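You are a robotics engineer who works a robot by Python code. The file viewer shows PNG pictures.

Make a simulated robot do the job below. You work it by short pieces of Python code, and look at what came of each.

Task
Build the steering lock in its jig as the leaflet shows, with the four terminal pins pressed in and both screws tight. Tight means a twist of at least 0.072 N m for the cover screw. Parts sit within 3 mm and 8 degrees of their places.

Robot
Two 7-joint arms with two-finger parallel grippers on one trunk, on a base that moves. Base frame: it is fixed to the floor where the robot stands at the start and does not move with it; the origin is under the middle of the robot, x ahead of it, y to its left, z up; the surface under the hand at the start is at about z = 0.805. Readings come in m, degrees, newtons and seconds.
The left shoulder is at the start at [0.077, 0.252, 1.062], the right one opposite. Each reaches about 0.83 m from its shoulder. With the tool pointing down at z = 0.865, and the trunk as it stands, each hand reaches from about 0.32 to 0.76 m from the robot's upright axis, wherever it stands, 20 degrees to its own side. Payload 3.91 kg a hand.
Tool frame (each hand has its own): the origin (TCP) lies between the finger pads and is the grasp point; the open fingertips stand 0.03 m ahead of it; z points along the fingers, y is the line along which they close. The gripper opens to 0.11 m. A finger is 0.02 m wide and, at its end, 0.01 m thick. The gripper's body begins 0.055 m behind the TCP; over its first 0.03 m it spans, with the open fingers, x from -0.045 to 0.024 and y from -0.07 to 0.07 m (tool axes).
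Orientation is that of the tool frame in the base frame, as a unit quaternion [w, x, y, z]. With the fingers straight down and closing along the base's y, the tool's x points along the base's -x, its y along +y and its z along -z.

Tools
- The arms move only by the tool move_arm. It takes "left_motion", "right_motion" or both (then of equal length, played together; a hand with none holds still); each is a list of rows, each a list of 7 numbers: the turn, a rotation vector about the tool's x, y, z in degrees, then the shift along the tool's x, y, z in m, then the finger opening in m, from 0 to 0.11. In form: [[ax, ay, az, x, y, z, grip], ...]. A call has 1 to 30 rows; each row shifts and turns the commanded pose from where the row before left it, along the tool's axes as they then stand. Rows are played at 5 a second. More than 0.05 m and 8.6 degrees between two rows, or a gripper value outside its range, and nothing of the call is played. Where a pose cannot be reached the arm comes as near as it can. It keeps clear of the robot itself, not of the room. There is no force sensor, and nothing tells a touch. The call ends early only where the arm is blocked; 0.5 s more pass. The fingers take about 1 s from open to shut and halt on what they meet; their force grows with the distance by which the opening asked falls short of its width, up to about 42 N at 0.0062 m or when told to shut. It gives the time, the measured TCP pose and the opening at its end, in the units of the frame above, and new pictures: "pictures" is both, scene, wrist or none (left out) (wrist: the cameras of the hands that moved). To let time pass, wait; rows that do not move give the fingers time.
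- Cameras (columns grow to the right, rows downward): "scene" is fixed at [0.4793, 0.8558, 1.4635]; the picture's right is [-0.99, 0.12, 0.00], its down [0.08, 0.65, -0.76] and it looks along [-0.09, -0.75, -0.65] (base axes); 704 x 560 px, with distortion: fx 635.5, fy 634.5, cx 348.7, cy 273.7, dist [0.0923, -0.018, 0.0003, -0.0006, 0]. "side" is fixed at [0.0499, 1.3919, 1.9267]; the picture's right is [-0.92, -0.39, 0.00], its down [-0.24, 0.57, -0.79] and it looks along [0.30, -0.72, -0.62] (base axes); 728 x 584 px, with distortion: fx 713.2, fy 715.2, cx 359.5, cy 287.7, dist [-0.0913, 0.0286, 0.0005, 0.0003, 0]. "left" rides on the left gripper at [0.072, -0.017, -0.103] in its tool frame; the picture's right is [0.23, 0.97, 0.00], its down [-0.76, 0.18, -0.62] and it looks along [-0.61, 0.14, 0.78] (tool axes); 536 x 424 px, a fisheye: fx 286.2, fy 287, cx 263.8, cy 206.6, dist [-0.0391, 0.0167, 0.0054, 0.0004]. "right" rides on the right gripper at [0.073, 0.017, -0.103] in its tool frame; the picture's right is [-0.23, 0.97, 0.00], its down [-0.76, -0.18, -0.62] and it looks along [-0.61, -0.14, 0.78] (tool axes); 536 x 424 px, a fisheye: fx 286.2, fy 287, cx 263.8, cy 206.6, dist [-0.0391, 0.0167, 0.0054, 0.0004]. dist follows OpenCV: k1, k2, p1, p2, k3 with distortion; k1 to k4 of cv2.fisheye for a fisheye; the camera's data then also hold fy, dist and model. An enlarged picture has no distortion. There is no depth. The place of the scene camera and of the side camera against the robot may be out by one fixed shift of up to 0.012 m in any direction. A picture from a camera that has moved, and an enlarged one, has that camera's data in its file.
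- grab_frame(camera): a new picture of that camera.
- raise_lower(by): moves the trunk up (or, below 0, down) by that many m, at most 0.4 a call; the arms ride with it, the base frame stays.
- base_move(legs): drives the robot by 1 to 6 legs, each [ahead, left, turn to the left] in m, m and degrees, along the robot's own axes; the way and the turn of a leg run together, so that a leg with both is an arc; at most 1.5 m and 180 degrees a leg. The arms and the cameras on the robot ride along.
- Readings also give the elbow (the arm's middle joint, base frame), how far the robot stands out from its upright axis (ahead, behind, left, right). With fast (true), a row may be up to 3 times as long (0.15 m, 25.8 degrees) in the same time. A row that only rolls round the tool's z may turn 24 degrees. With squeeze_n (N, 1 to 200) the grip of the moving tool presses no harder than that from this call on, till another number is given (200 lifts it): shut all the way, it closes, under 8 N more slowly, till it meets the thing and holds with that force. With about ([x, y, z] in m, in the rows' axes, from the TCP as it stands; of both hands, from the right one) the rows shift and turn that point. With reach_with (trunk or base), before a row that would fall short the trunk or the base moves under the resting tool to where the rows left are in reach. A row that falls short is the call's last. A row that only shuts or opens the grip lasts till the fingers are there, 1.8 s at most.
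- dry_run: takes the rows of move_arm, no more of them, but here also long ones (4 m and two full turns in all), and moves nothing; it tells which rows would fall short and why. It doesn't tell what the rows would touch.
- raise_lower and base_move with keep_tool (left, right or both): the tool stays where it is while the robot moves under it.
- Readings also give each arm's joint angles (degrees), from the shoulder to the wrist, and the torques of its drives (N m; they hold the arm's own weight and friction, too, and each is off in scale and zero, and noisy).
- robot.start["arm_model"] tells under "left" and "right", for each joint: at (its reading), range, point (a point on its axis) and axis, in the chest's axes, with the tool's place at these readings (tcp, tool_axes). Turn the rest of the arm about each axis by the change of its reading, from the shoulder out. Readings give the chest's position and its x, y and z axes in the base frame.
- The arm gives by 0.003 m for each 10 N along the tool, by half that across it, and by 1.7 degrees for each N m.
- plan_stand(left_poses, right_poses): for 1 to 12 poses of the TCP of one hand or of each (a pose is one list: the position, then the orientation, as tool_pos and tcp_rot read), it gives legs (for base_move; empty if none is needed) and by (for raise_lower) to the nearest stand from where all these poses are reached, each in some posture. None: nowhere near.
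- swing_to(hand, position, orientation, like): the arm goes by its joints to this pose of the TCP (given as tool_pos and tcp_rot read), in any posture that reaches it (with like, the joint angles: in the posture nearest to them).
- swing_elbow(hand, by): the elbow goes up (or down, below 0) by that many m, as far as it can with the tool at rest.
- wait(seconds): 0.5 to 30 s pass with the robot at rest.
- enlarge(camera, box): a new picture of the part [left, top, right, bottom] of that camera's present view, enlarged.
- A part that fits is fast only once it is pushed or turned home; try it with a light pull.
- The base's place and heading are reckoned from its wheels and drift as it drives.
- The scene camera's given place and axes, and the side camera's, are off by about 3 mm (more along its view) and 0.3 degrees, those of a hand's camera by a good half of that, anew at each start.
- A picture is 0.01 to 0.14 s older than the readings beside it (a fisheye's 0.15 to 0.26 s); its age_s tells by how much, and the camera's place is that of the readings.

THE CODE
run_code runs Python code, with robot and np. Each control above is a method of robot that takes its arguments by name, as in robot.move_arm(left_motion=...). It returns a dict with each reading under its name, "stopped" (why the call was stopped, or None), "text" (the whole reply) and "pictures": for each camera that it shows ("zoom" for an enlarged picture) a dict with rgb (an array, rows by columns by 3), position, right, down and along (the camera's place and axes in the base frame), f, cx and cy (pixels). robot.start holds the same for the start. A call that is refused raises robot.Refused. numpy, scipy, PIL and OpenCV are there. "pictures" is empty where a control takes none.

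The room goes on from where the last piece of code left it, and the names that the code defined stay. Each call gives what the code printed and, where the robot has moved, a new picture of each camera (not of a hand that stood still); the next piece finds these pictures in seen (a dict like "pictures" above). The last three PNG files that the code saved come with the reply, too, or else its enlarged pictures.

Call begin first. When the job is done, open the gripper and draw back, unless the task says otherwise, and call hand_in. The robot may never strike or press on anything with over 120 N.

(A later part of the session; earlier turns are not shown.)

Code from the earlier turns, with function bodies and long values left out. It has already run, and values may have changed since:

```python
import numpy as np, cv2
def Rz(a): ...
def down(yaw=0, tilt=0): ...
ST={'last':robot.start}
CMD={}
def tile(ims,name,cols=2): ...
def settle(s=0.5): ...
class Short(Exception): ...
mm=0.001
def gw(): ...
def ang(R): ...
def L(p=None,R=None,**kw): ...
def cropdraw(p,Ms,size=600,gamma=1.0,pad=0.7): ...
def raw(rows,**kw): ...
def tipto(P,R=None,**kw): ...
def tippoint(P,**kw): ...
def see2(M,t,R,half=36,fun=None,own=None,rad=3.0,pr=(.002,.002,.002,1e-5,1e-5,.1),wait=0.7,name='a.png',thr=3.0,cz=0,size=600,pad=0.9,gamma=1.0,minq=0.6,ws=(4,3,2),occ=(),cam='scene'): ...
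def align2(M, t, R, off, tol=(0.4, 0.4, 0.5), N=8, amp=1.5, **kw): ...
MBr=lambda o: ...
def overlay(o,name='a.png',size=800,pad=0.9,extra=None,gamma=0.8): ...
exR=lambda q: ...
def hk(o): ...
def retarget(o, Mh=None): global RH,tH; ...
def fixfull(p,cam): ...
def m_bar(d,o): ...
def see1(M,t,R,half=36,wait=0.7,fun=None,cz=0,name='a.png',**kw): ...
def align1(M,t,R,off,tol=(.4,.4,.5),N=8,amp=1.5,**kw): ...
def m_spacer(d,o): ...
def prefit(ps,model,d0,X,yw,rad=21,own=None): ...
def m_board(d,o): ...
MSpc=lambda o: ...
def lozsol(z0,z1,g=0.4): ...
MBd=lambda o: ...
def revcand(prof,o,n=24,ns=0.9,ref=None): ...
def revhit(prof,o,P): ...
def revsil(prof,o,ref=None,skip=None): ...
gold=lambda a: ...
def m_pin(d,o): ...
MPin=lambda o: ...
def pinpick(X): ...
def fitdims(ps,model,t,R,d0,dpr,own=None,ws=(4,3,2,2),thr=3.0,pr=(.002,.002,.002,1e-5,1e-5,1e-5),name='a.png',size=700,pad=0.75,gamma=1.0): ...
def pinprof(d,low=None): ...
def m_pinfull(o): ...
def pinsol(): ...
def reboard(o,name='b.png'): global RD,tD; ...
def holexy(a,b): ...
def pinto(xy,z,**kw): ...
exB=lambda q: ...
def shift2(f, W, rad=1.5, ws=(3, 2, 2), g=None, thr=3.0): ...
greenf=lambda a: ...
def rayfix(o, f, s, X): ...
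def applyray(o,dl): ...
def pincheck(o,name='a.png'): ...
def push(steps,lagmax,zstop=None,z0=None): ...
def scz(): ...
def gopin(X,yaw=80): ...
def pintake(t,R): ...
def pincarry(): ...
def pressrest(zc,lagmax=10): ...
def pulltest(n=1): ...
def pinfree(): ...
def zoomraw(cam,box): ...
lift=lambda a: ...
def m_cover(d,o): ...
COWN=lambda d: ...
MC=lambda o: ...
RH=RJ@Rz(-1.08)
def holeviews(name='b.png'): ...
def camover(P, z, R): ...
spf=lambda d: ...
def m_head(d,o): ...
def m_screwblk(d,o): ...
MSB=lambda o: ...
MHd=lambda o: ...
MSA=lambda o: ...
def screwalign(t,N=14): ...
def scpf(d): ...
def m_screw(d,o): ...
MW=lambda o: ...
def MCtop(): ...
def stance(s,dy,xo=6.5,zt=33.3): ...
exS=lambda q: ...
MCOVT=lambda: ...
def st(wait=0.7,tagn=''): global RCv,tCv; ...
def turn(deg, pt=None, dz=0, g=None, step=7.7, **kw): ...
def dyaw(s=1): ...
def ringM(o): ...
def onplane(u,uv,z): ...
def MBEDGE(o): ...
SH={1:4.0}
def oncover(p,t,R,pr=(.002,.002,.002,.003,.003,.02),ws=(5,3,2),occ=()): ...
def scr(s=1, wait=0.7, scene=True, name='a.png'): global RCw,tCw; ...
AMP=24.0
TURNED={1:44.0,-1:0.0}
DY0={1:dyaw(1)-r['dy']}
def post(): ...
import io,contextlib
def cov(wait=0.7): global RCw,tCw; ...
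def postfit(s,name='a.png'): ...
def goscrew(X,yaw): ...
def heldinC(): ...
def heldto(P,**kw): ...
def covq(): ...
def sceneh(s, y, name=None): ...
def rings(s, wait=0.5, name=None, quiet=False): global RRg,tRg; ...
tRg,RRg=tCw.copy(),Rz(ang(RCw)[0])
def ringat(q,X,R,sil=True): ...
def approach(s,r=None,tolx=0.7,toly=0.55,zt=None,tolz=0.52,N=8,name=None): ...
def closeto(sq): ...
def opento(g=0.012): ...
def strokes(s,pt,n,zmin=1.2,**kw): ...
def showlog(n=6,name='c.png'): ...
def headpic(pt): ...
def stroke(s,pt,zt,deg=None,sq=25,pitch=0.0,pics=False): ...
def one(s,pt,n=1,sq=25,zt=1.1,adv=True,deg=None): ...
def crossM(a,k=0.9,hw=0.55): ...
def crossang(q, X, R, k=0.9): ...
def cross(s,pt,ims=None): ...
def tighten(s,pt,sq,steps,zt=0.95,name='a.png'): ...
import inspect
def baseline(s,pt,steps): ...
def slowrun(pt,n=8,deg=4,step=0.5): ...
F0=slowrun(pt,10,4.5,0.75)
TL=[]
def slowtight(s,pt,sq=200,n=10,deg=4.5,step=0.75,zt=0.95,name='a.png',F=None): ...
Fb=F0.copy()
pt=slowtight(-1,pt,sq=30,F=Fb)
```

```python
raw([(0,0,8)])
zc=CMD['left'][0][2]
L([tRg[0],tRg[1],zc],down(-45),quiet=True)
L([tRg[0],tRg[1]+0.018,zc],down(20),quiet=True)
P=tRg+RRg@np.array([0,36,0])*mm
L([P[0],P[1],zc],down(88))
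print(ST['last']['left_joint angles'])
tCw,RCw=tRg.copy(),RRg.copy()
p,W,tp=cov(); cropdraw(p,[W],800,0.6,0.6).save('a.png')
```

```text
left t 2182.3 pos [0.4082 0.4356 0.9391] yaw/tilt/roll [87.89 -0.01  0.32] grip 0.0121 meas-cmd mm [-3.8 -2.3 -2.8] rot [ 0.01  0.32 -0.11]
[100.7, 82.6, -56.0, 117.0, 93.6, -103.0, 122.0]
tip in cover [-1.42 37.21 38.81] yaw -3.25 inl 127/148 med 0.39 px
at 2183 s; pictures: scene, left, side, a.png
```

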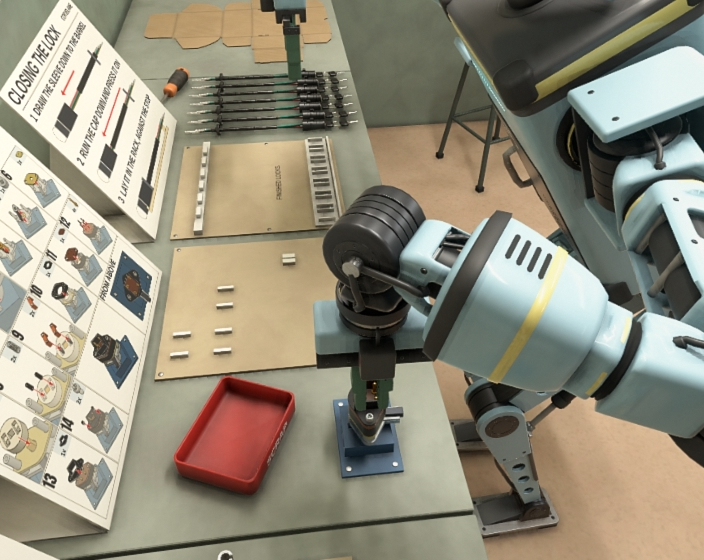

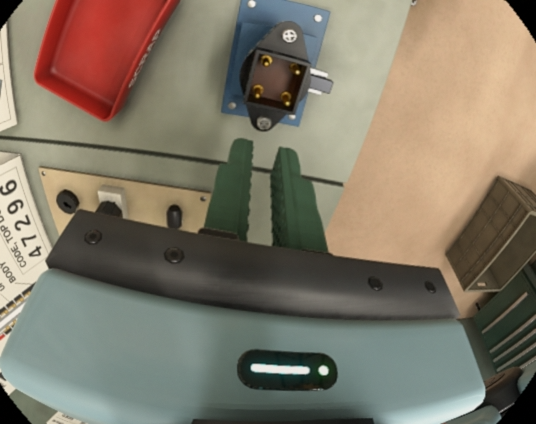

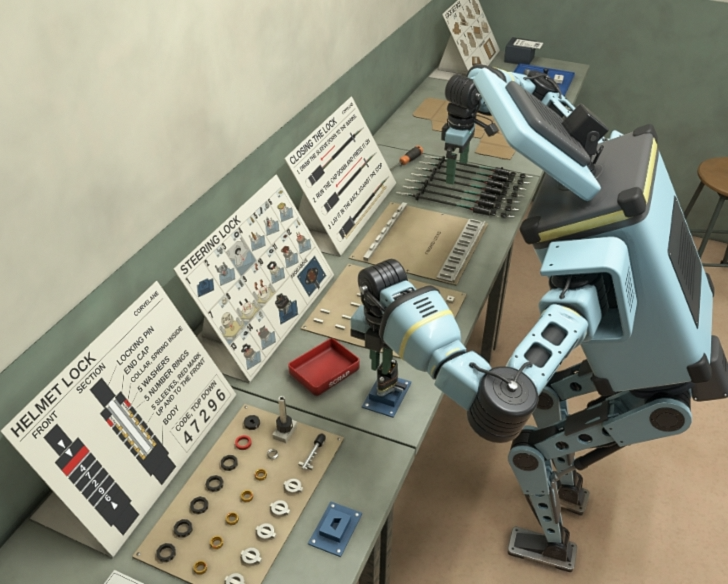

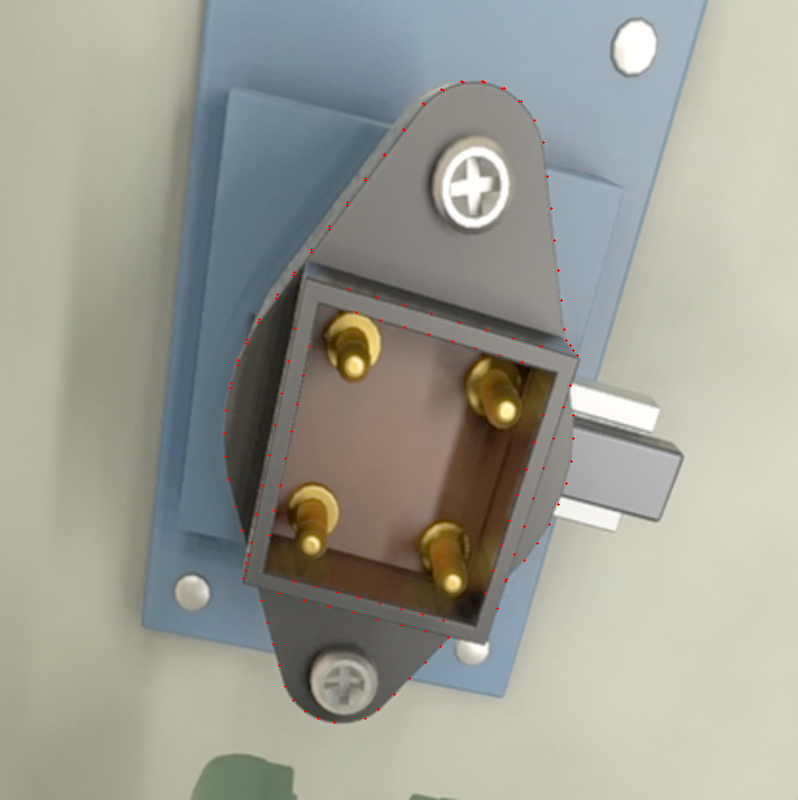

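```python
def gotip(tgt,tp):
    d=RCw@(np.array(tgt)-tp); n=max(1,int(np.ceil(np.abs(d).max()/10))); raw([tuple(d/n)]*n)
gotip([0,36,18],tp); p,W,tp=cov()
gotip([0,36,7],tp); p,W,tp=cov()
tRg,RRg=tCw.copy(),Rz(ang(RCw)[0]); r=rings(1,name='a.png')
```

```text
tip in cover [-0.11 35.93 18.97] yaw -3.42 inl 127/144 med 0.32 px
tip in cover [ 0.14 36.9   7.  ] yaw -3.39 inl 120/138 med 0.32 px
tip z 6.78 in tool [ 7.19  1.08 35.69] dy 1.0 w 12.1 ['71/98 ', '74/97 '] [ 9.62  6.21  7.97 -0.79  0.1  -0.02 -0.14]
at 2187 s; pictures: scene, left, side, a.png
```

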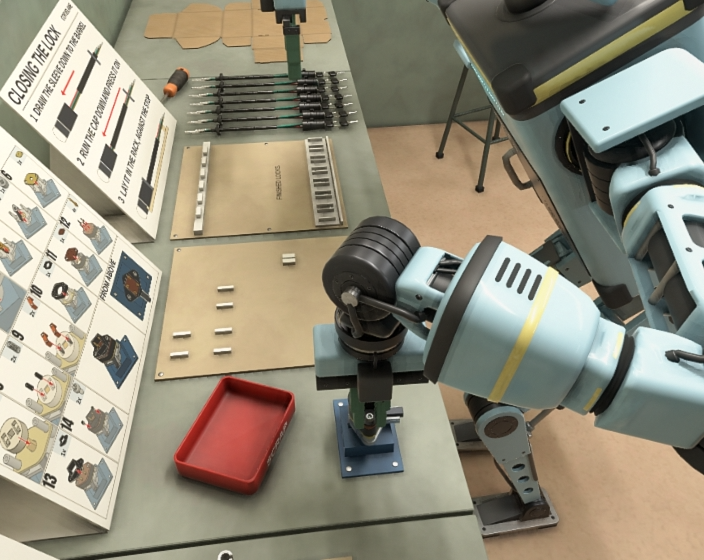

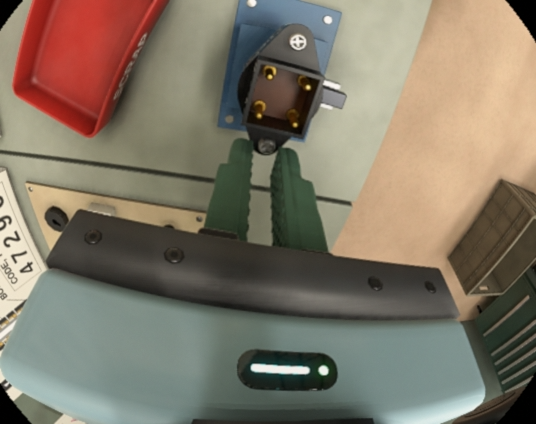

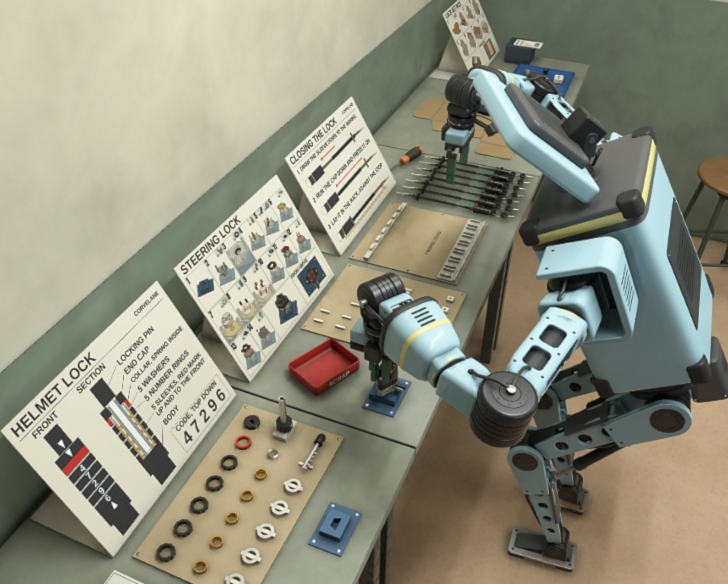

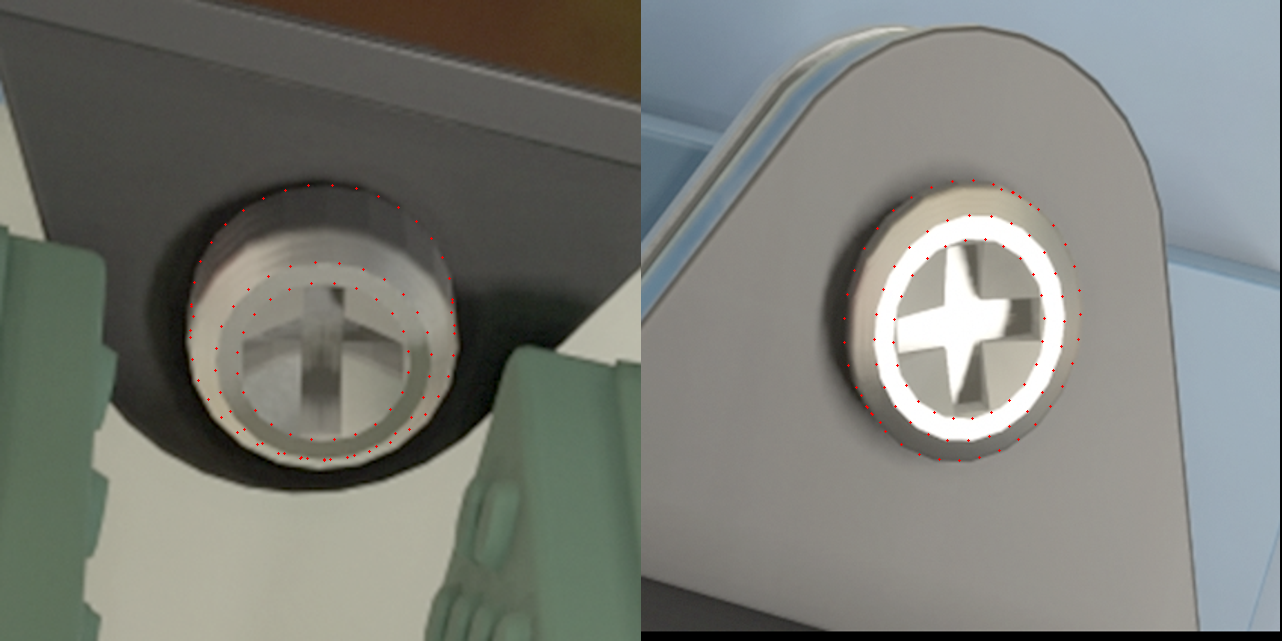

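```python
r,ok=approach(1,zt=4.8); r,ok=approach(1,zt=1.5); pt=r['intool']*mm
turn(dyaw(1)+7,pt); tCw,RCw=tRg.copy(),RRg.copy(); o=scr(1); h=sceneh(1,o['screw'][1])
print(SH,TURNED)
```

```text
tip z 6.76 in tool [ 7.18  1.09 35.67] dy 1.0 w 12.1 ['67/100', '80/97 '] [ 9.69  6.    7.98 -0.89  0.1   0.   -0.15]
tip z 4.71 in tool [ 6.12  0.02 33.62] dy 1.0 w 12.1 ['63/100', '77/97 '] [ 9.72  6.61  7.99 -0.91  0.05 -0.02 -0.15]
tip z 4.76 in tool [ 7.3   0.09 33.67] dy 1.0 w 12.1 ['66/100', '74/97 '] [ 9.34  6.36  8.23 -0.76  0.09 -0.06 -0.12]
tip z 4.76 in tool [ 7.28  0.07 33.68] dy 1.0 w 12.1 ['66/100', '77/97 '] [ 9.53  6.49  7.91 -0.76  0.11 -0.02 -0.13]
tip z 1.72 in tool [ 7.25  0.08 30.64] dy 1.0 w 12.1 ['63/100', '78/97 '] [10.1   6.68  8.03 -0.78  0.09  0.01 -0.12]
screw [-0.77 29.67  1.25] tip z 1.76 in tool [ 7.51  0.34 30.47] dy -5.0 w 12.1 112/135 med 0.35 | 14/18 [-1.  -0.1] | 120/152  j7 -0.10
scene height 1.25 across 0.69 inl 12/12 med 0.21 px inl 51/52 med 0.16 px
{1: np.float64(1.0863626424185273), -1: -0.25} {1: 1292.0, -1: np.float64(1839.33)}
at 2192 s; pictures: scene, left, side, a.png
```

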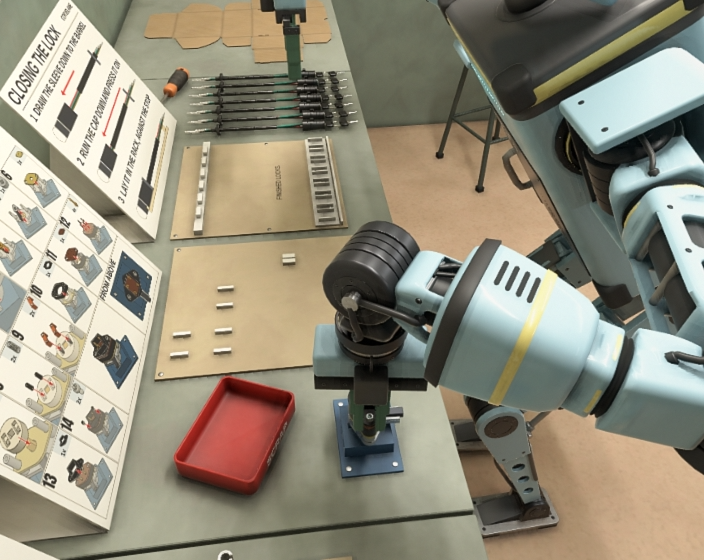

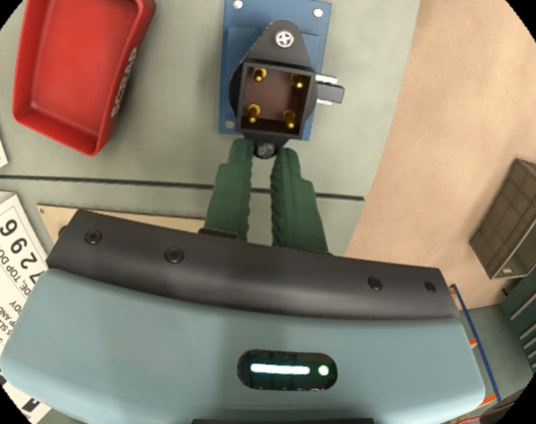

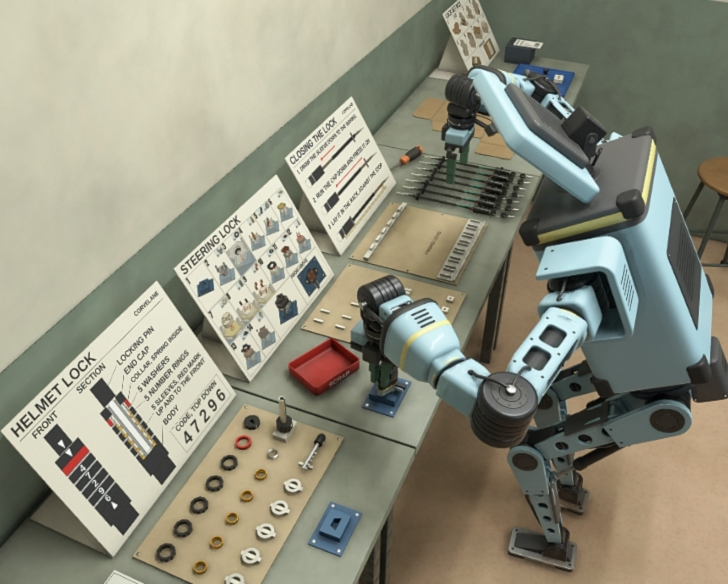

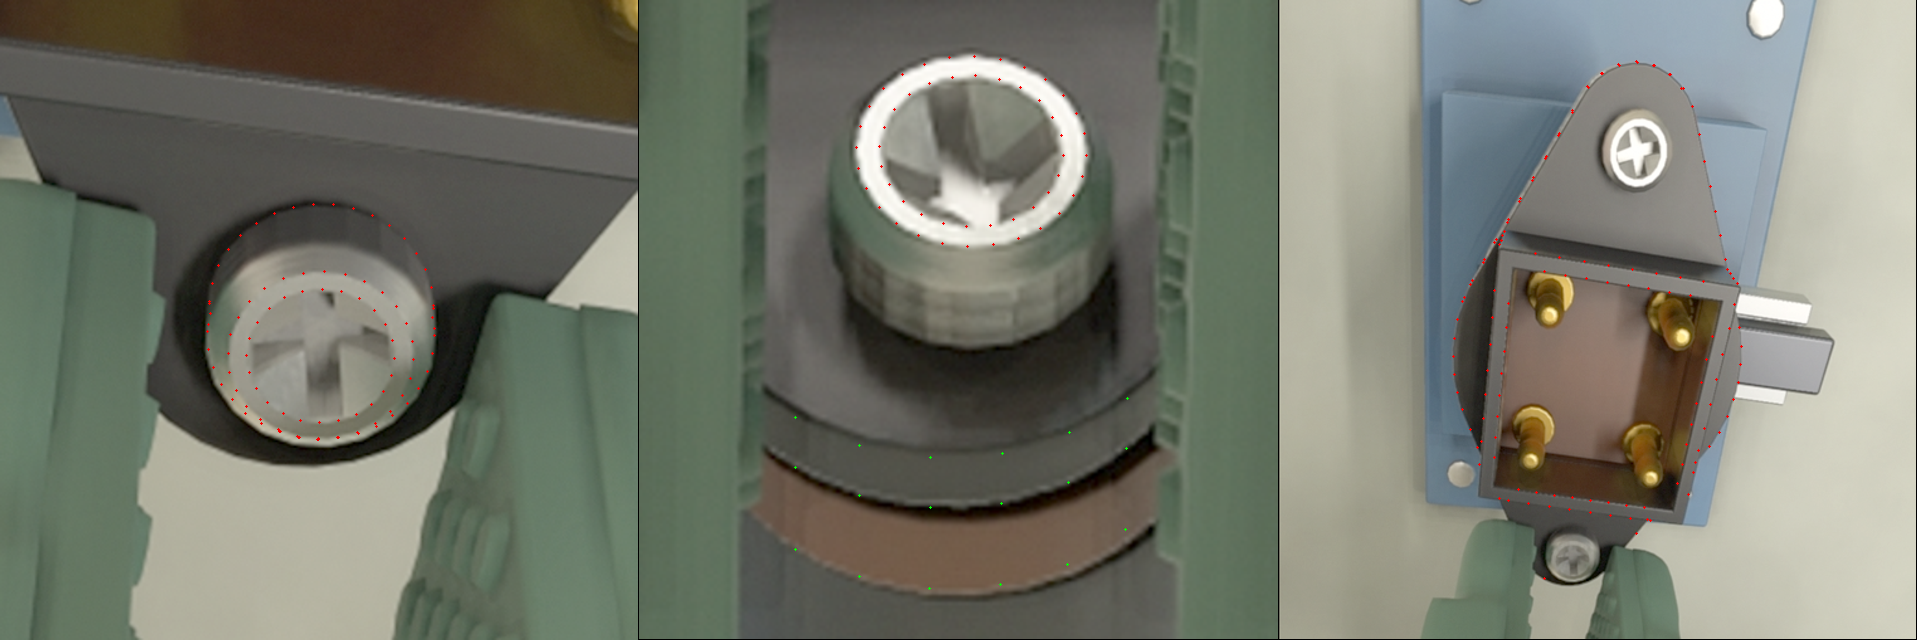

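```python
SH[1]=1.15
pt=strokes(1,pt,8,pics=True); showlog(6)
```

```text
2 tip z 1.41 in tool [ 6.95  0.12 30.26] dy 25.3 w 1    stroke done: w 7.8 -> 7.7 j7 [-0.15, -0.09, -0.11, -0.13] turned 1340 h 1.04
1 tip z 0.98 in tool [ 6.58  0.39 29.94] dy 25.3 w 1    stroke done: w 8.0 -> 8.0 j7 [-0.17, -0.1, -0.14, -0.11] turned 1388 h 0.94
4 tip z 1.03 in tool [ 7.41  0.09 30.09] dy 25.4 w 1    stroke done: w 8.0 -> 7.9 j7 [-0.16, -0.09, -0.07, -0.14] turned 1436 h 0.83
1 tip z 0.94 in tool [ 7.49  0.14 30.11] dy 25.1 w 1    stroke done: w 7.9 -> 7.9 j7 [-0.18, -0.17, -0.13, -0.16] turned 1484 h 0.72
2 tip z 0.94 in tool [ 6.51 -0.38 30.21] dy 24.3 w 1    stroke done: w 8.0 -> 8.0 j7 [-0.18, -0.11, -0.14, -0.14] turned 1532 h 0.62
2 tip z 0.90 in tool [ 7.2  -0.3  30.28] dy 24.0 w 1    stroke done: w 7.8 -> 7.5 j7 [-0.09, -0.09, -0.15, -0.17] turned 1580 h 0.51
2 tip z 0.92 in tool [ 7.33  0.15 30.41] dy 24.9 w 1    stroke done: w 7.8 -> 7.8 j7 [-0.17, -0.14, -0.13, -0.12] turned 1628 h 0.40
1 tip z 0.85 in tool [ 7.7  -0.08 30.45] dy 25.3 w 1    stroke done: w 8.1 -> 8.1 j7 [-0.18, -0.2, -0.18, -0.16] turned 1676 h 0.30
at 2259 s; pictures: scene, left, side, c.png
```

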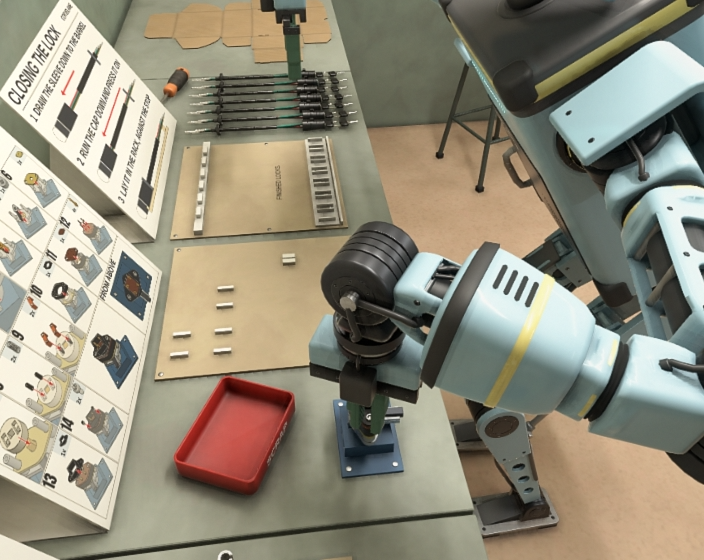

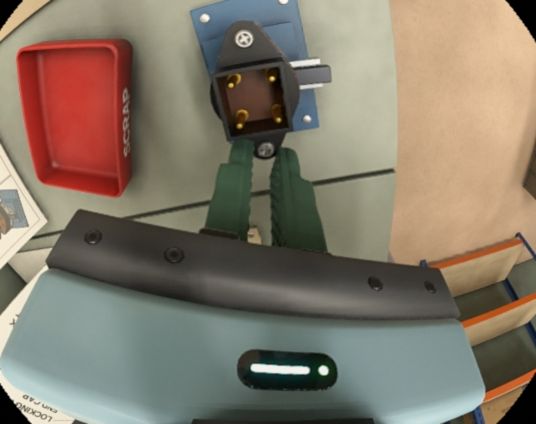

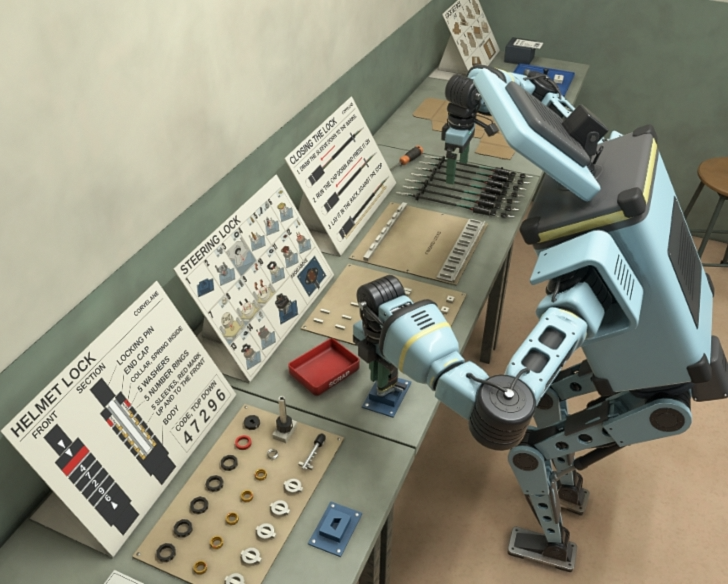

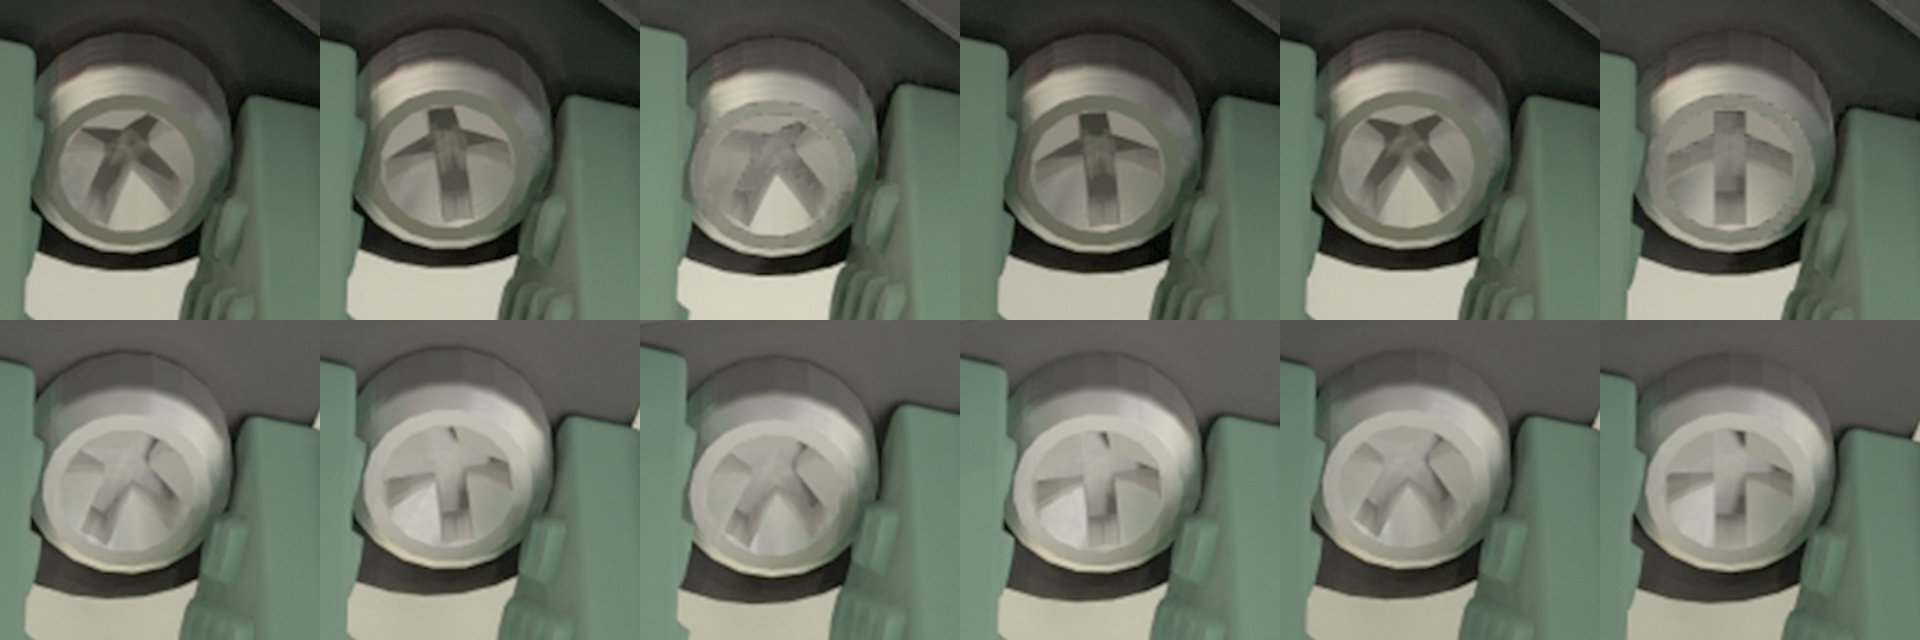

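```python
raw([(0,0,1)])
turn(dyaw(1)-AMP-DY0[1],pt)
FA=slowrun(pt,10,4.5,0.75); print('free',FA[:,4:].T,FA[:,6].mean().round(3))
turn(dyaw(1)-AMP-DY0[1],pt)
FA2=slowrun(pt,10,4.5,0.75); print('free',FA2[:,4:].T,FA2[:,6].mean().round(3))
FAb=(FA+FA2)/2; FAb[:,6]=FAb[:,6].mean()
def hA(name=None):
    global tCw,RCw
    turn(dyaw(1)+7,pt); tCw,RCw=tRg.copy(),Rz(ang(RCw)[0]); o=scr(1,name=name); h=sceneh(1,29.67); return h
hA('b.png')
```

```text
free [[ 0.1   0.03  0.05  0.17  0.14  0.    0.09  0.08  0.07  0.14]
 [-0.08 -0.07  0.03 -0.03  0.07 -0.09 -0.02 -0.01  0.04  0.04]
 [-0.17 -0.18 -0.17 -0.15 -0.17 -0.16 -0.18 -0.16 -0.19 -0.16]] -0.169
free [[ 0.1   0.2   0.08  0.01  0.1  -0.01  0.11  0.12  0.18  0.17]
 [ 0.06  0.08 -0.02  0.02  0.09 -0.07 -0.07  0.03  0.05  0.08]
 [-0.19 -0.13 -0.21 -0.17 -0.17 -0.18 -0.11 -0.15 -0.18 -0.16]] -0.165
screw [-0.62 29.69  0.42] tip z 1.71 in tool [ 7.17 -0.18 31.25] dy -5.3 w 11.8 116/138 med 0.43 | 12/15 [-0.9 -0.1] | 119/145  j7 -0.16
scene height 0.40 across 0.56 inl 10/10 med 0.14 px inl 51/52 med 0.17 px
at 2294 s; pictures: scene, left, side, b.png
```

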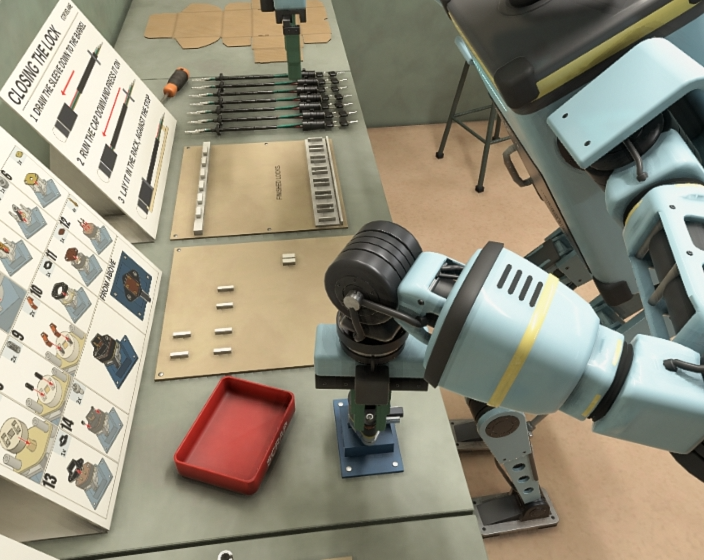

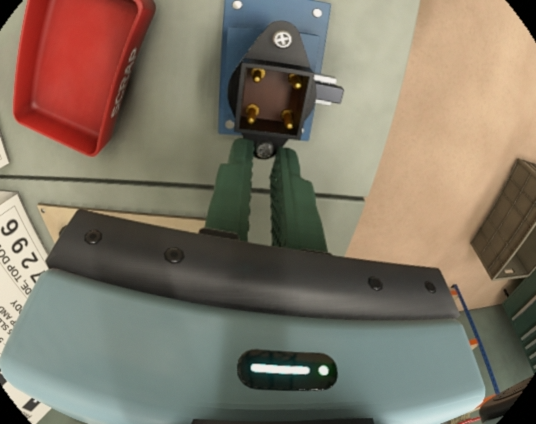

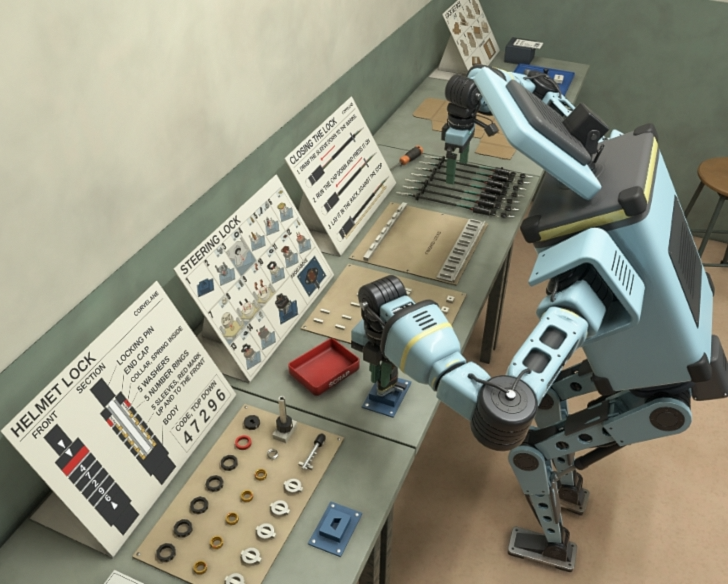

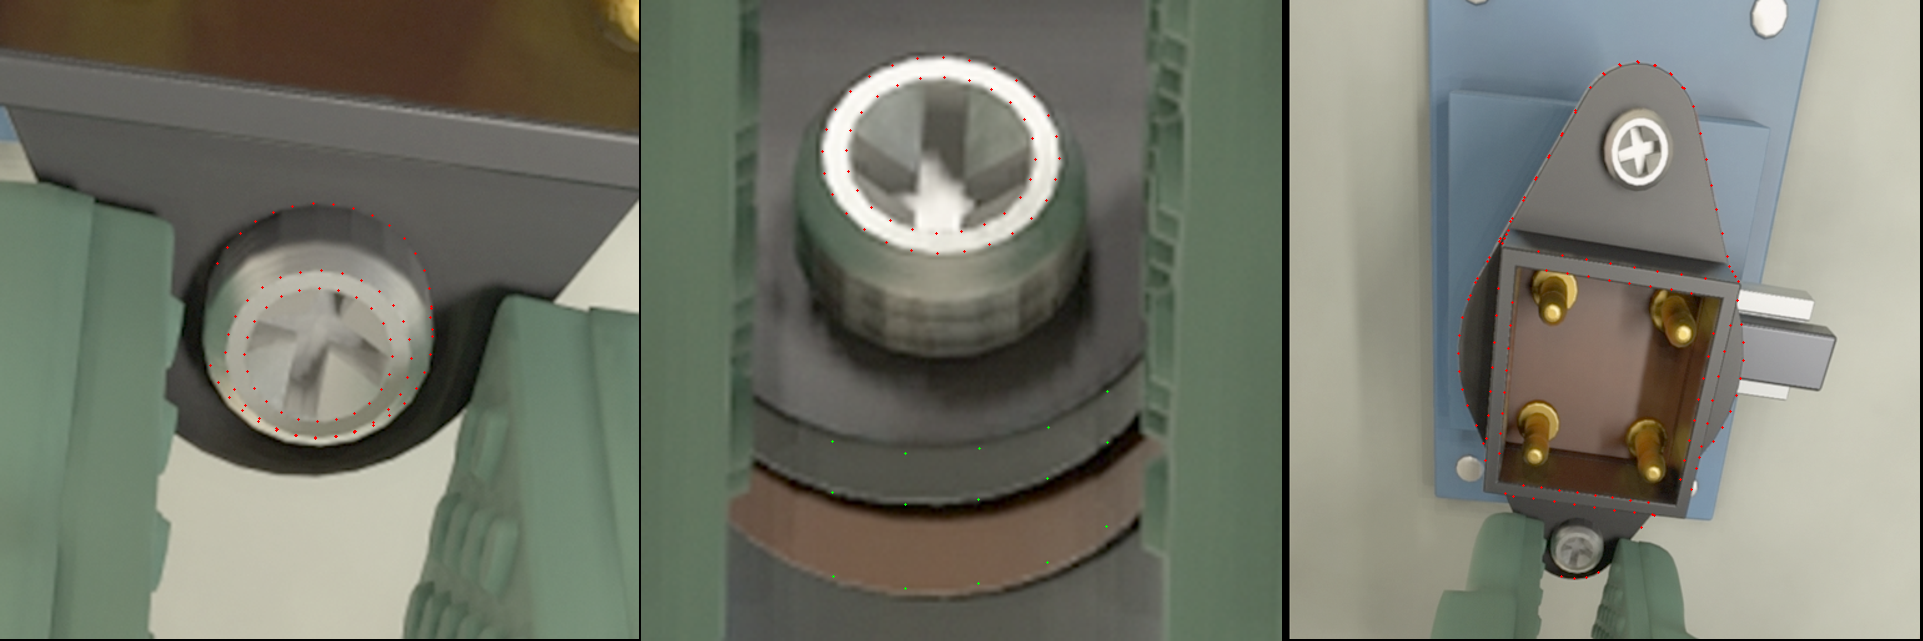

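```python
def sl(s,sq,F,adv=0.1,h=True,zt=1.0,name='a.png'):
    global pt
    buf=io.StringIO()
    try:
        with contextlib.redirect_stdout(buf):
            pt=slowtight(s,pt,sq=sq,F=F,zt=zt,name=name); SH[s]-=adv; hh=hA() if h and s==1 else None
    except Exception:
        print(buf.getvalue()); raise
    ln=buf.getvalue().replace('np.float64','').strip().split('\n'); k=[i for i,l in enumerate(ln) if l.startswith('open')][0]
    print('---',ln[k-1][:60]); print('\n'.join(l[:110] for l in ln[k:] if not l.startswith(('j5','j6'))))
for i in range(3): sl(1,25,FAb,name='abc'[i]+'.png')
```

```text
--- tip z 0.74 in tool [ 6.62  0.35 30.44] dy 25.2 w 11.8 ['54/1
open: cross ((13.0), (1.72)) closed w 7.7 cross ((9.0), (1.52))
mid cross ((26.0), (1.58))
w [7.7, 7.7, 7.7, 7.7, 7.7, 7.7, 7.7, 7.7, 7.7, 7.7]
j7 [-0.01 -0.02 -0.01  0.01  0.01  0.01 -0.01 -0.   -0.01 -0.04] -0.01
end cross ((46.0), (1.66))
open: cross ((53.0), (1.54))
screw [-0.66 29.63  0.54] tip z 1.42 in tool [ 8.07  1.55 30.83] dy -5.5 w 12.1 113/141 med 0.38 | 6/15 m[-0.5
scene height 0.38 across 0.59 inl 10/10 med 0.18 px inl 52/52 med 0.16 px
--- tip z 0.82 in tool [ 6.66  0.12 30.62] dy 24.9 w 12.0 ['73/1
open: cross ((46.0), (1.47)) closed w 7.7 cross ((46.0), (1.48))
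mid cross ((38.0), (1.21))
w [7.7, 7.7, 7.7, 7.7, 7.7, 7.7, 7.7, 7.7, 7.8, 7.8]
j7 [ 0.02 -0.   -0.    0.02 -0.   -0.03 -0.03 -0.01 -0.05 -0.06] -0.017
end cross ((84.0), (1.68))
open: cross ((85.0), (1.87))
screw [-0.73 29.65  0.33] tip z 0.84 in tool [ 7.17  1.41 30.46] dy -5.6 w 11.5 114/137 med 0.39 | 11/15 [-0.7
scene height 0.34 across 0.62 inl 10/10 med 0.20 px inl 51/52 med 0.18 px
tip z 0.75 in tool [ 6.36  1.36 30.65] dy 24.9 w 11.5 ['71/100', '71/95 '] [ 9.71  9.61  8.16 -0.51  0.04  0.03 -0.14]
tip z 0.79 in tool [ 8.01  0.45 30.69] dy 24.9 w 11.7 ['69/100', '68/95 '] [ 9.76  9.64  7.86 -0.46  0.06 -0.03 -0.15]

Traceback (most recent call last):
  File "code267", line 6, in sl
    pt=slowtight(s,pt,sq=sq,F=F,zt=zt,name=name); SH[s]-=adv; hh=hA() if h and s==1 else None
  File "code259", line 3, in slowtight
    turn(dyaw(s)-AMP-DY0[s],pt); r,ok=approach(s,zt=zt,tolz=0.45,toly=0.4,tolx=0.6,N=12); pt=r['intool']*mm; ims=[]
                                      ~~~~~~~~^^^^^^^^^^^^^^^^^^^^^^^^^^^^^^^^^^^^^^^^^^
  File "code248", line 3, in approach
    if r is None or k: r=rings(s,0.5,name=name)
                         ~~~~~^^^^^^^^^^^^^^^^^
  File "code246", line 13, in rings
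    if qual(i)<0.5: cropdraw(qs[k],[Ws[k]],600,0.6,1.3).save('fail.png'); raise Short('ring not found '+i)
                                                                          ^^^^^^^^^^^^^^^^^^^^^^^^^^^^^^^^
Short: ring not found inl 45/100 med 0.88 px
at 2346 s; pictures: scene, left, side, a.png, b.png, fail.png
```

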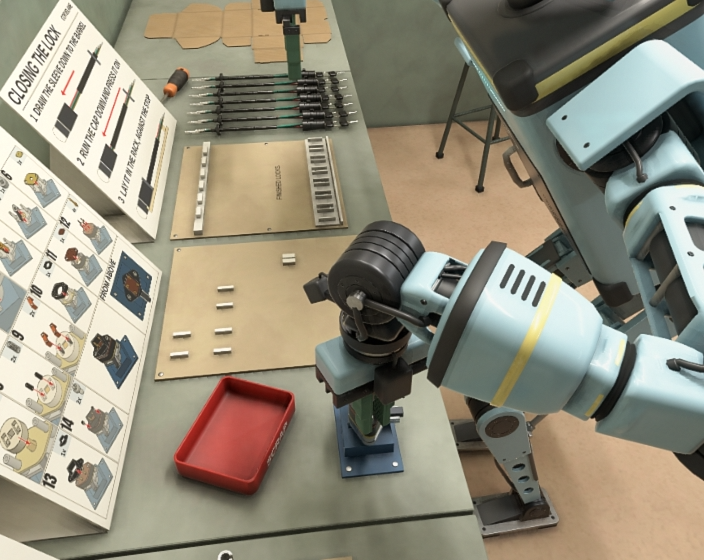

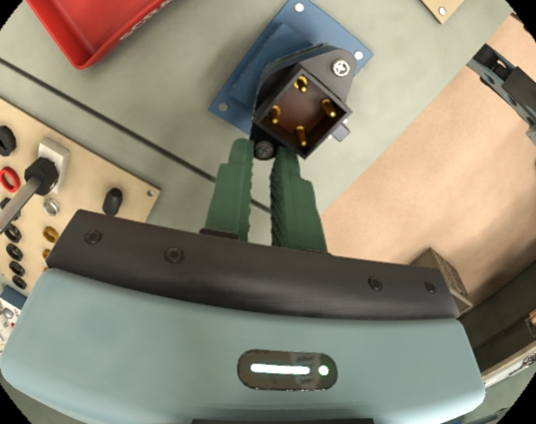

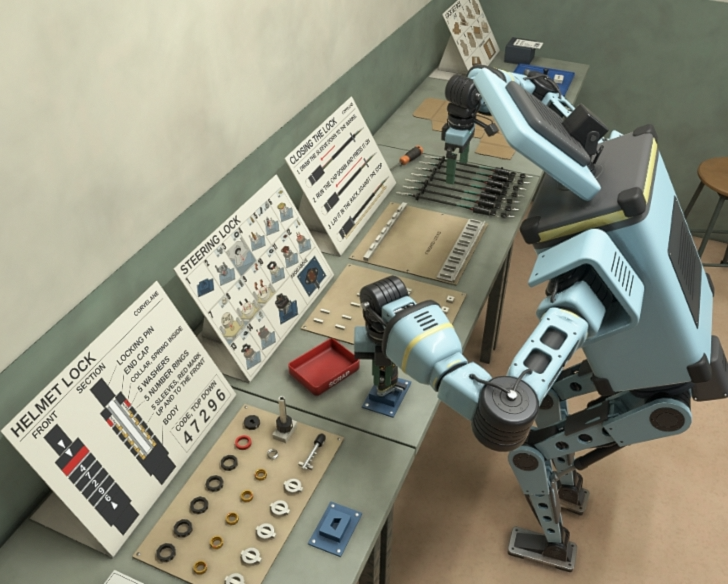

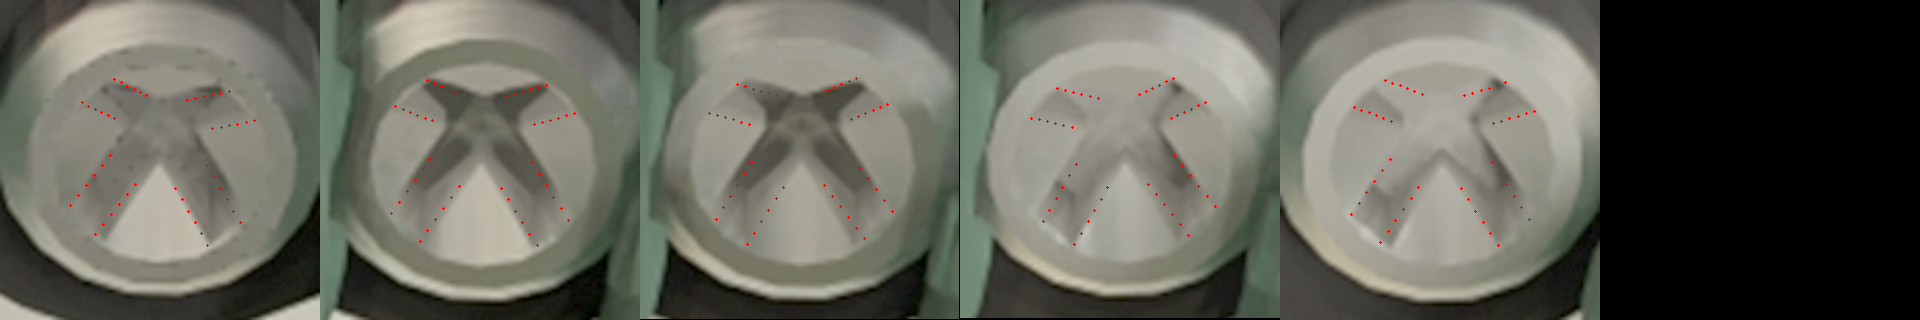

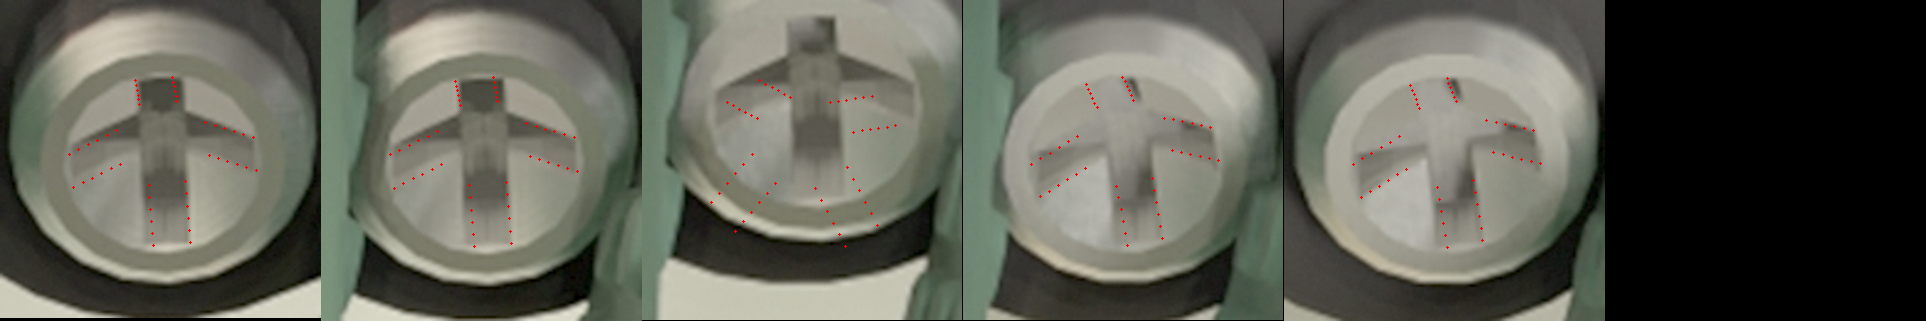

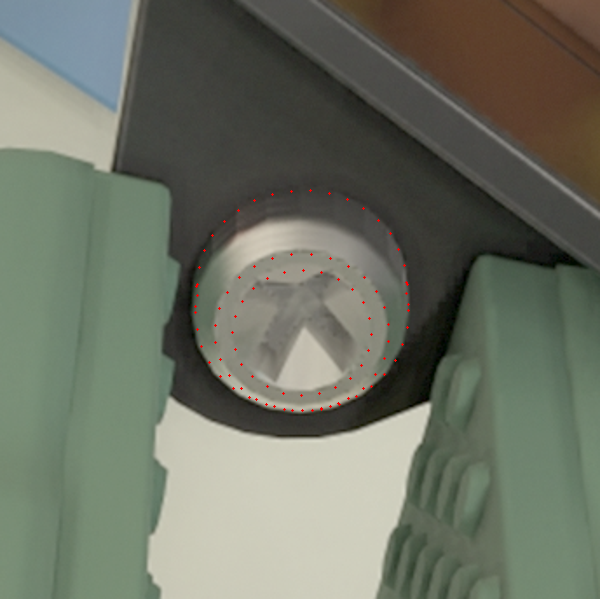

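```python
if '_rings0' not in globals(): _rings0=rings
def rings(s,wait=0.5,name=None,quiet=False):
    for k in range(4):
        try: return _rings0(s,wait,name=name,quiet=quiet)
        except Short as e:
            if k==3: raise
            print('retry:',e); turn(1.0 if k%2==0 else -1.0,pt)
SH[1]=0.2; SH[-1]=0.0
sl(1,200,FAb,adv=0.05)
```

```text
--- tip z 0.87 in tool [ 6.46  0.   30.67] dy 24.0 w 11.7 ['73/1
open: cross ((0.0), (1.62)) closed w 7.5 cross ((85.0), (1.58))
mid cross ((16.0), (1.6))
w [7.5, 7.5, 7.4, 7.4, 7.4, 7.4, 7.4, 7.4, 7.8, 7.8]
j7 [-0.04 -0.03 -0.04 -0.02 -0.02 -0.02 -0.03 -0.01 -0.05 -0.05] -0.034
end cross ((36.0), (1.46))
open: cross ((43.0), (1.48))
screw [-0.72 29.63  0.31] tip z 0.95 in tool [ 6.25  1.37 30.57] dy -5.5 w 11.8 113/138 med 0.44 | 11/15 [-0.9
scene height 0.36 across 0.63 inl 10/10 med 0.34 px inl 51/52 med 0.15 px
at 2370 s; pictures: scene, left, side, fail.png, a.png
```

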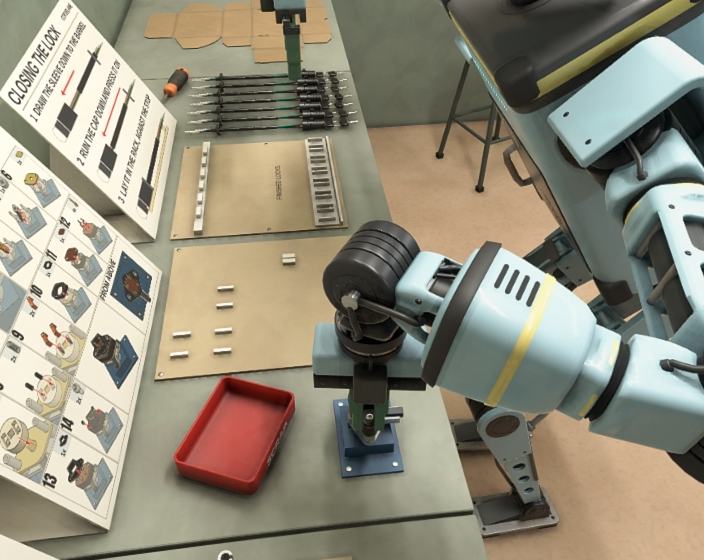

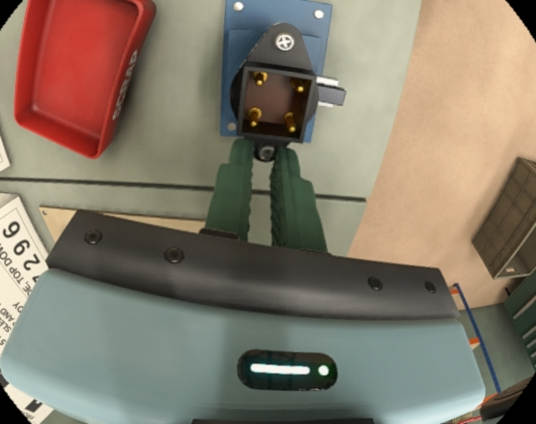

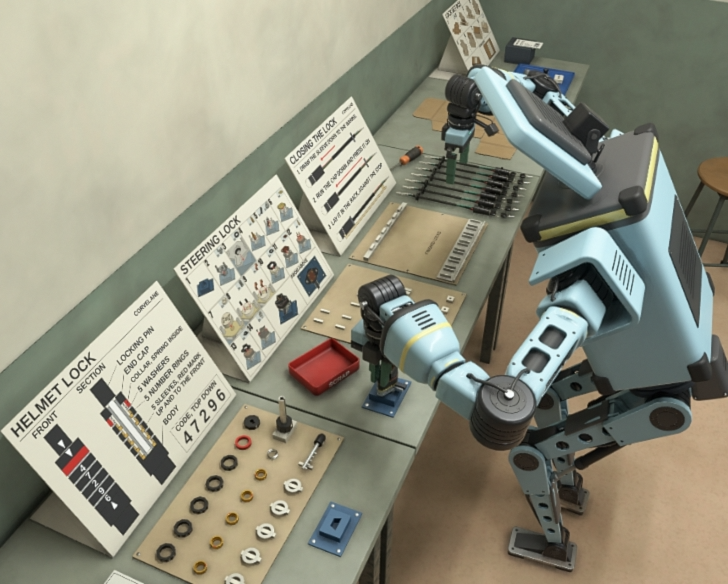

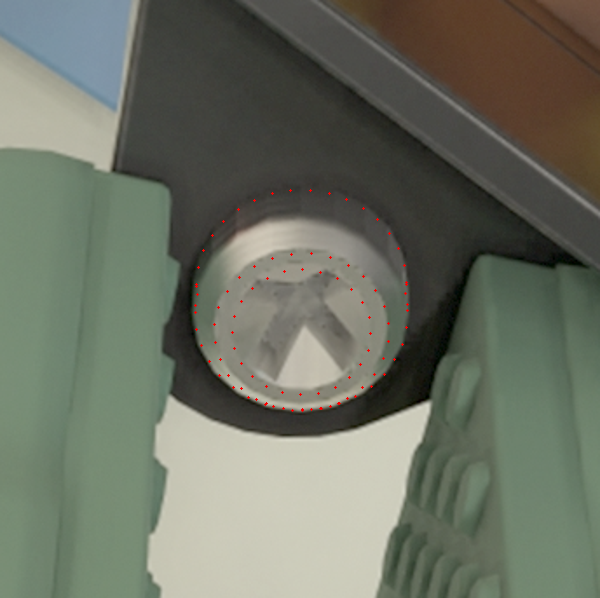

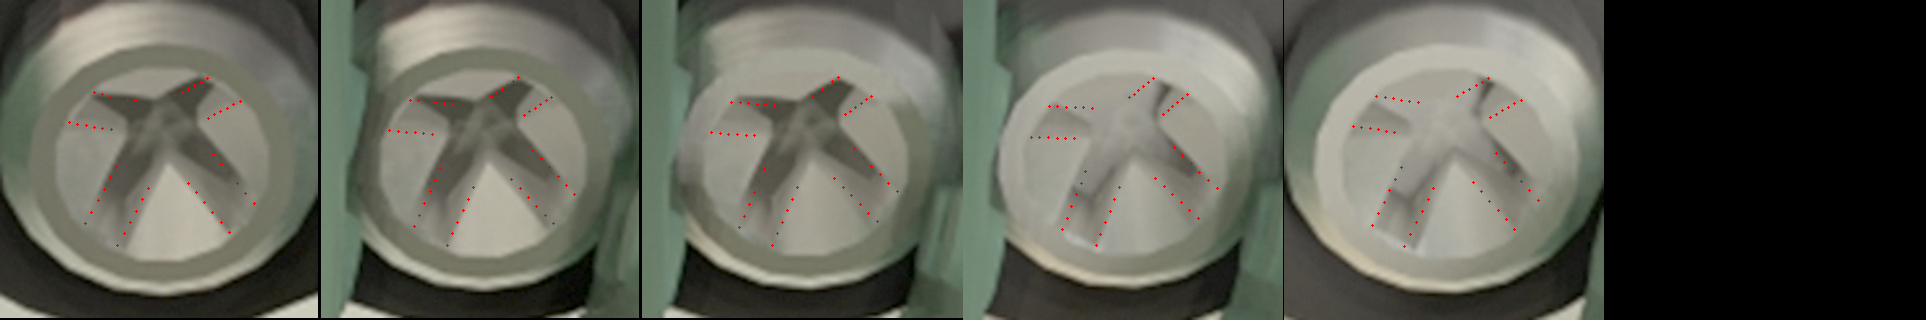

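```python
SH[1]=0.25
for i in range(2): sl(1,200,FAb,adv=0.0,name='abc'[i]+'.png')
```

```text
--- tip z 0.89 in tool [ 7.45  0.31 30.64] dy 24.9 w 11.8 ['70/1
open: cross ((43.0), (1.66)) closed w 7.5 cross ((43.0), (1.72))
mid cross ((65.0), (1.64))
w [7.5, 7.5, 7.5, 7.5, 7.5, 7.5, 7.5, 7.5, 7.5, 7.5]
j7 [-0.05 -0.07 -0.05 -0.06 -0.07 -0.08 -0.06 -0.07 -0.06 -0.04] -0.064
end cross ((77.0), (1.69))
open: cross ((77.0), (1.72))
screw [-0.79 29.55  0.36] tip z 0.83 in tool [ 7.05 -0.07 30.42] dy -5.1 w 11.7 118/138 med 0.35 | 8/15 m[-0.5
scene height 0.36 across 0.67 inl 10/10 med 0.16 px inl 51/52 med 0.16 px
--- tip z 0.95 in tool [ 6.94 -0.16 30.7 ] dy 25.2 w 11.7 ['73/1
open: cross ((76.0), (1.6)) closed w 7.6 cross ((75.0), (1.59))
mid cross ((2.0), (1.74))
w [7.6, 7.6, 7.6, 7.7, 7.7, 7.7, 7.7, 7.8, 7.8, 7.8]
j7 [-0.1  -0.06 -0.08 -0.05 -0.09 -0.02 -0.07 -0.04 -0.03 -0.03] -0.06
end cross ((14.0), (1.64))
open: cross ((14.0), (1.6))
screw [-0.75 29.61  0.2 ] tip z 0.79 in tool [ 6.92  0.7  30.56] dy -5.3 w 11.9 116/138 med 0.38 | 13/15 [-0.9
scene height 0.32 across 0.63 inl 9/10 med 0.21 px inl 49/52 med 0.18 px
at 2416 s; pictures: scene, side, a.png, b.png
```

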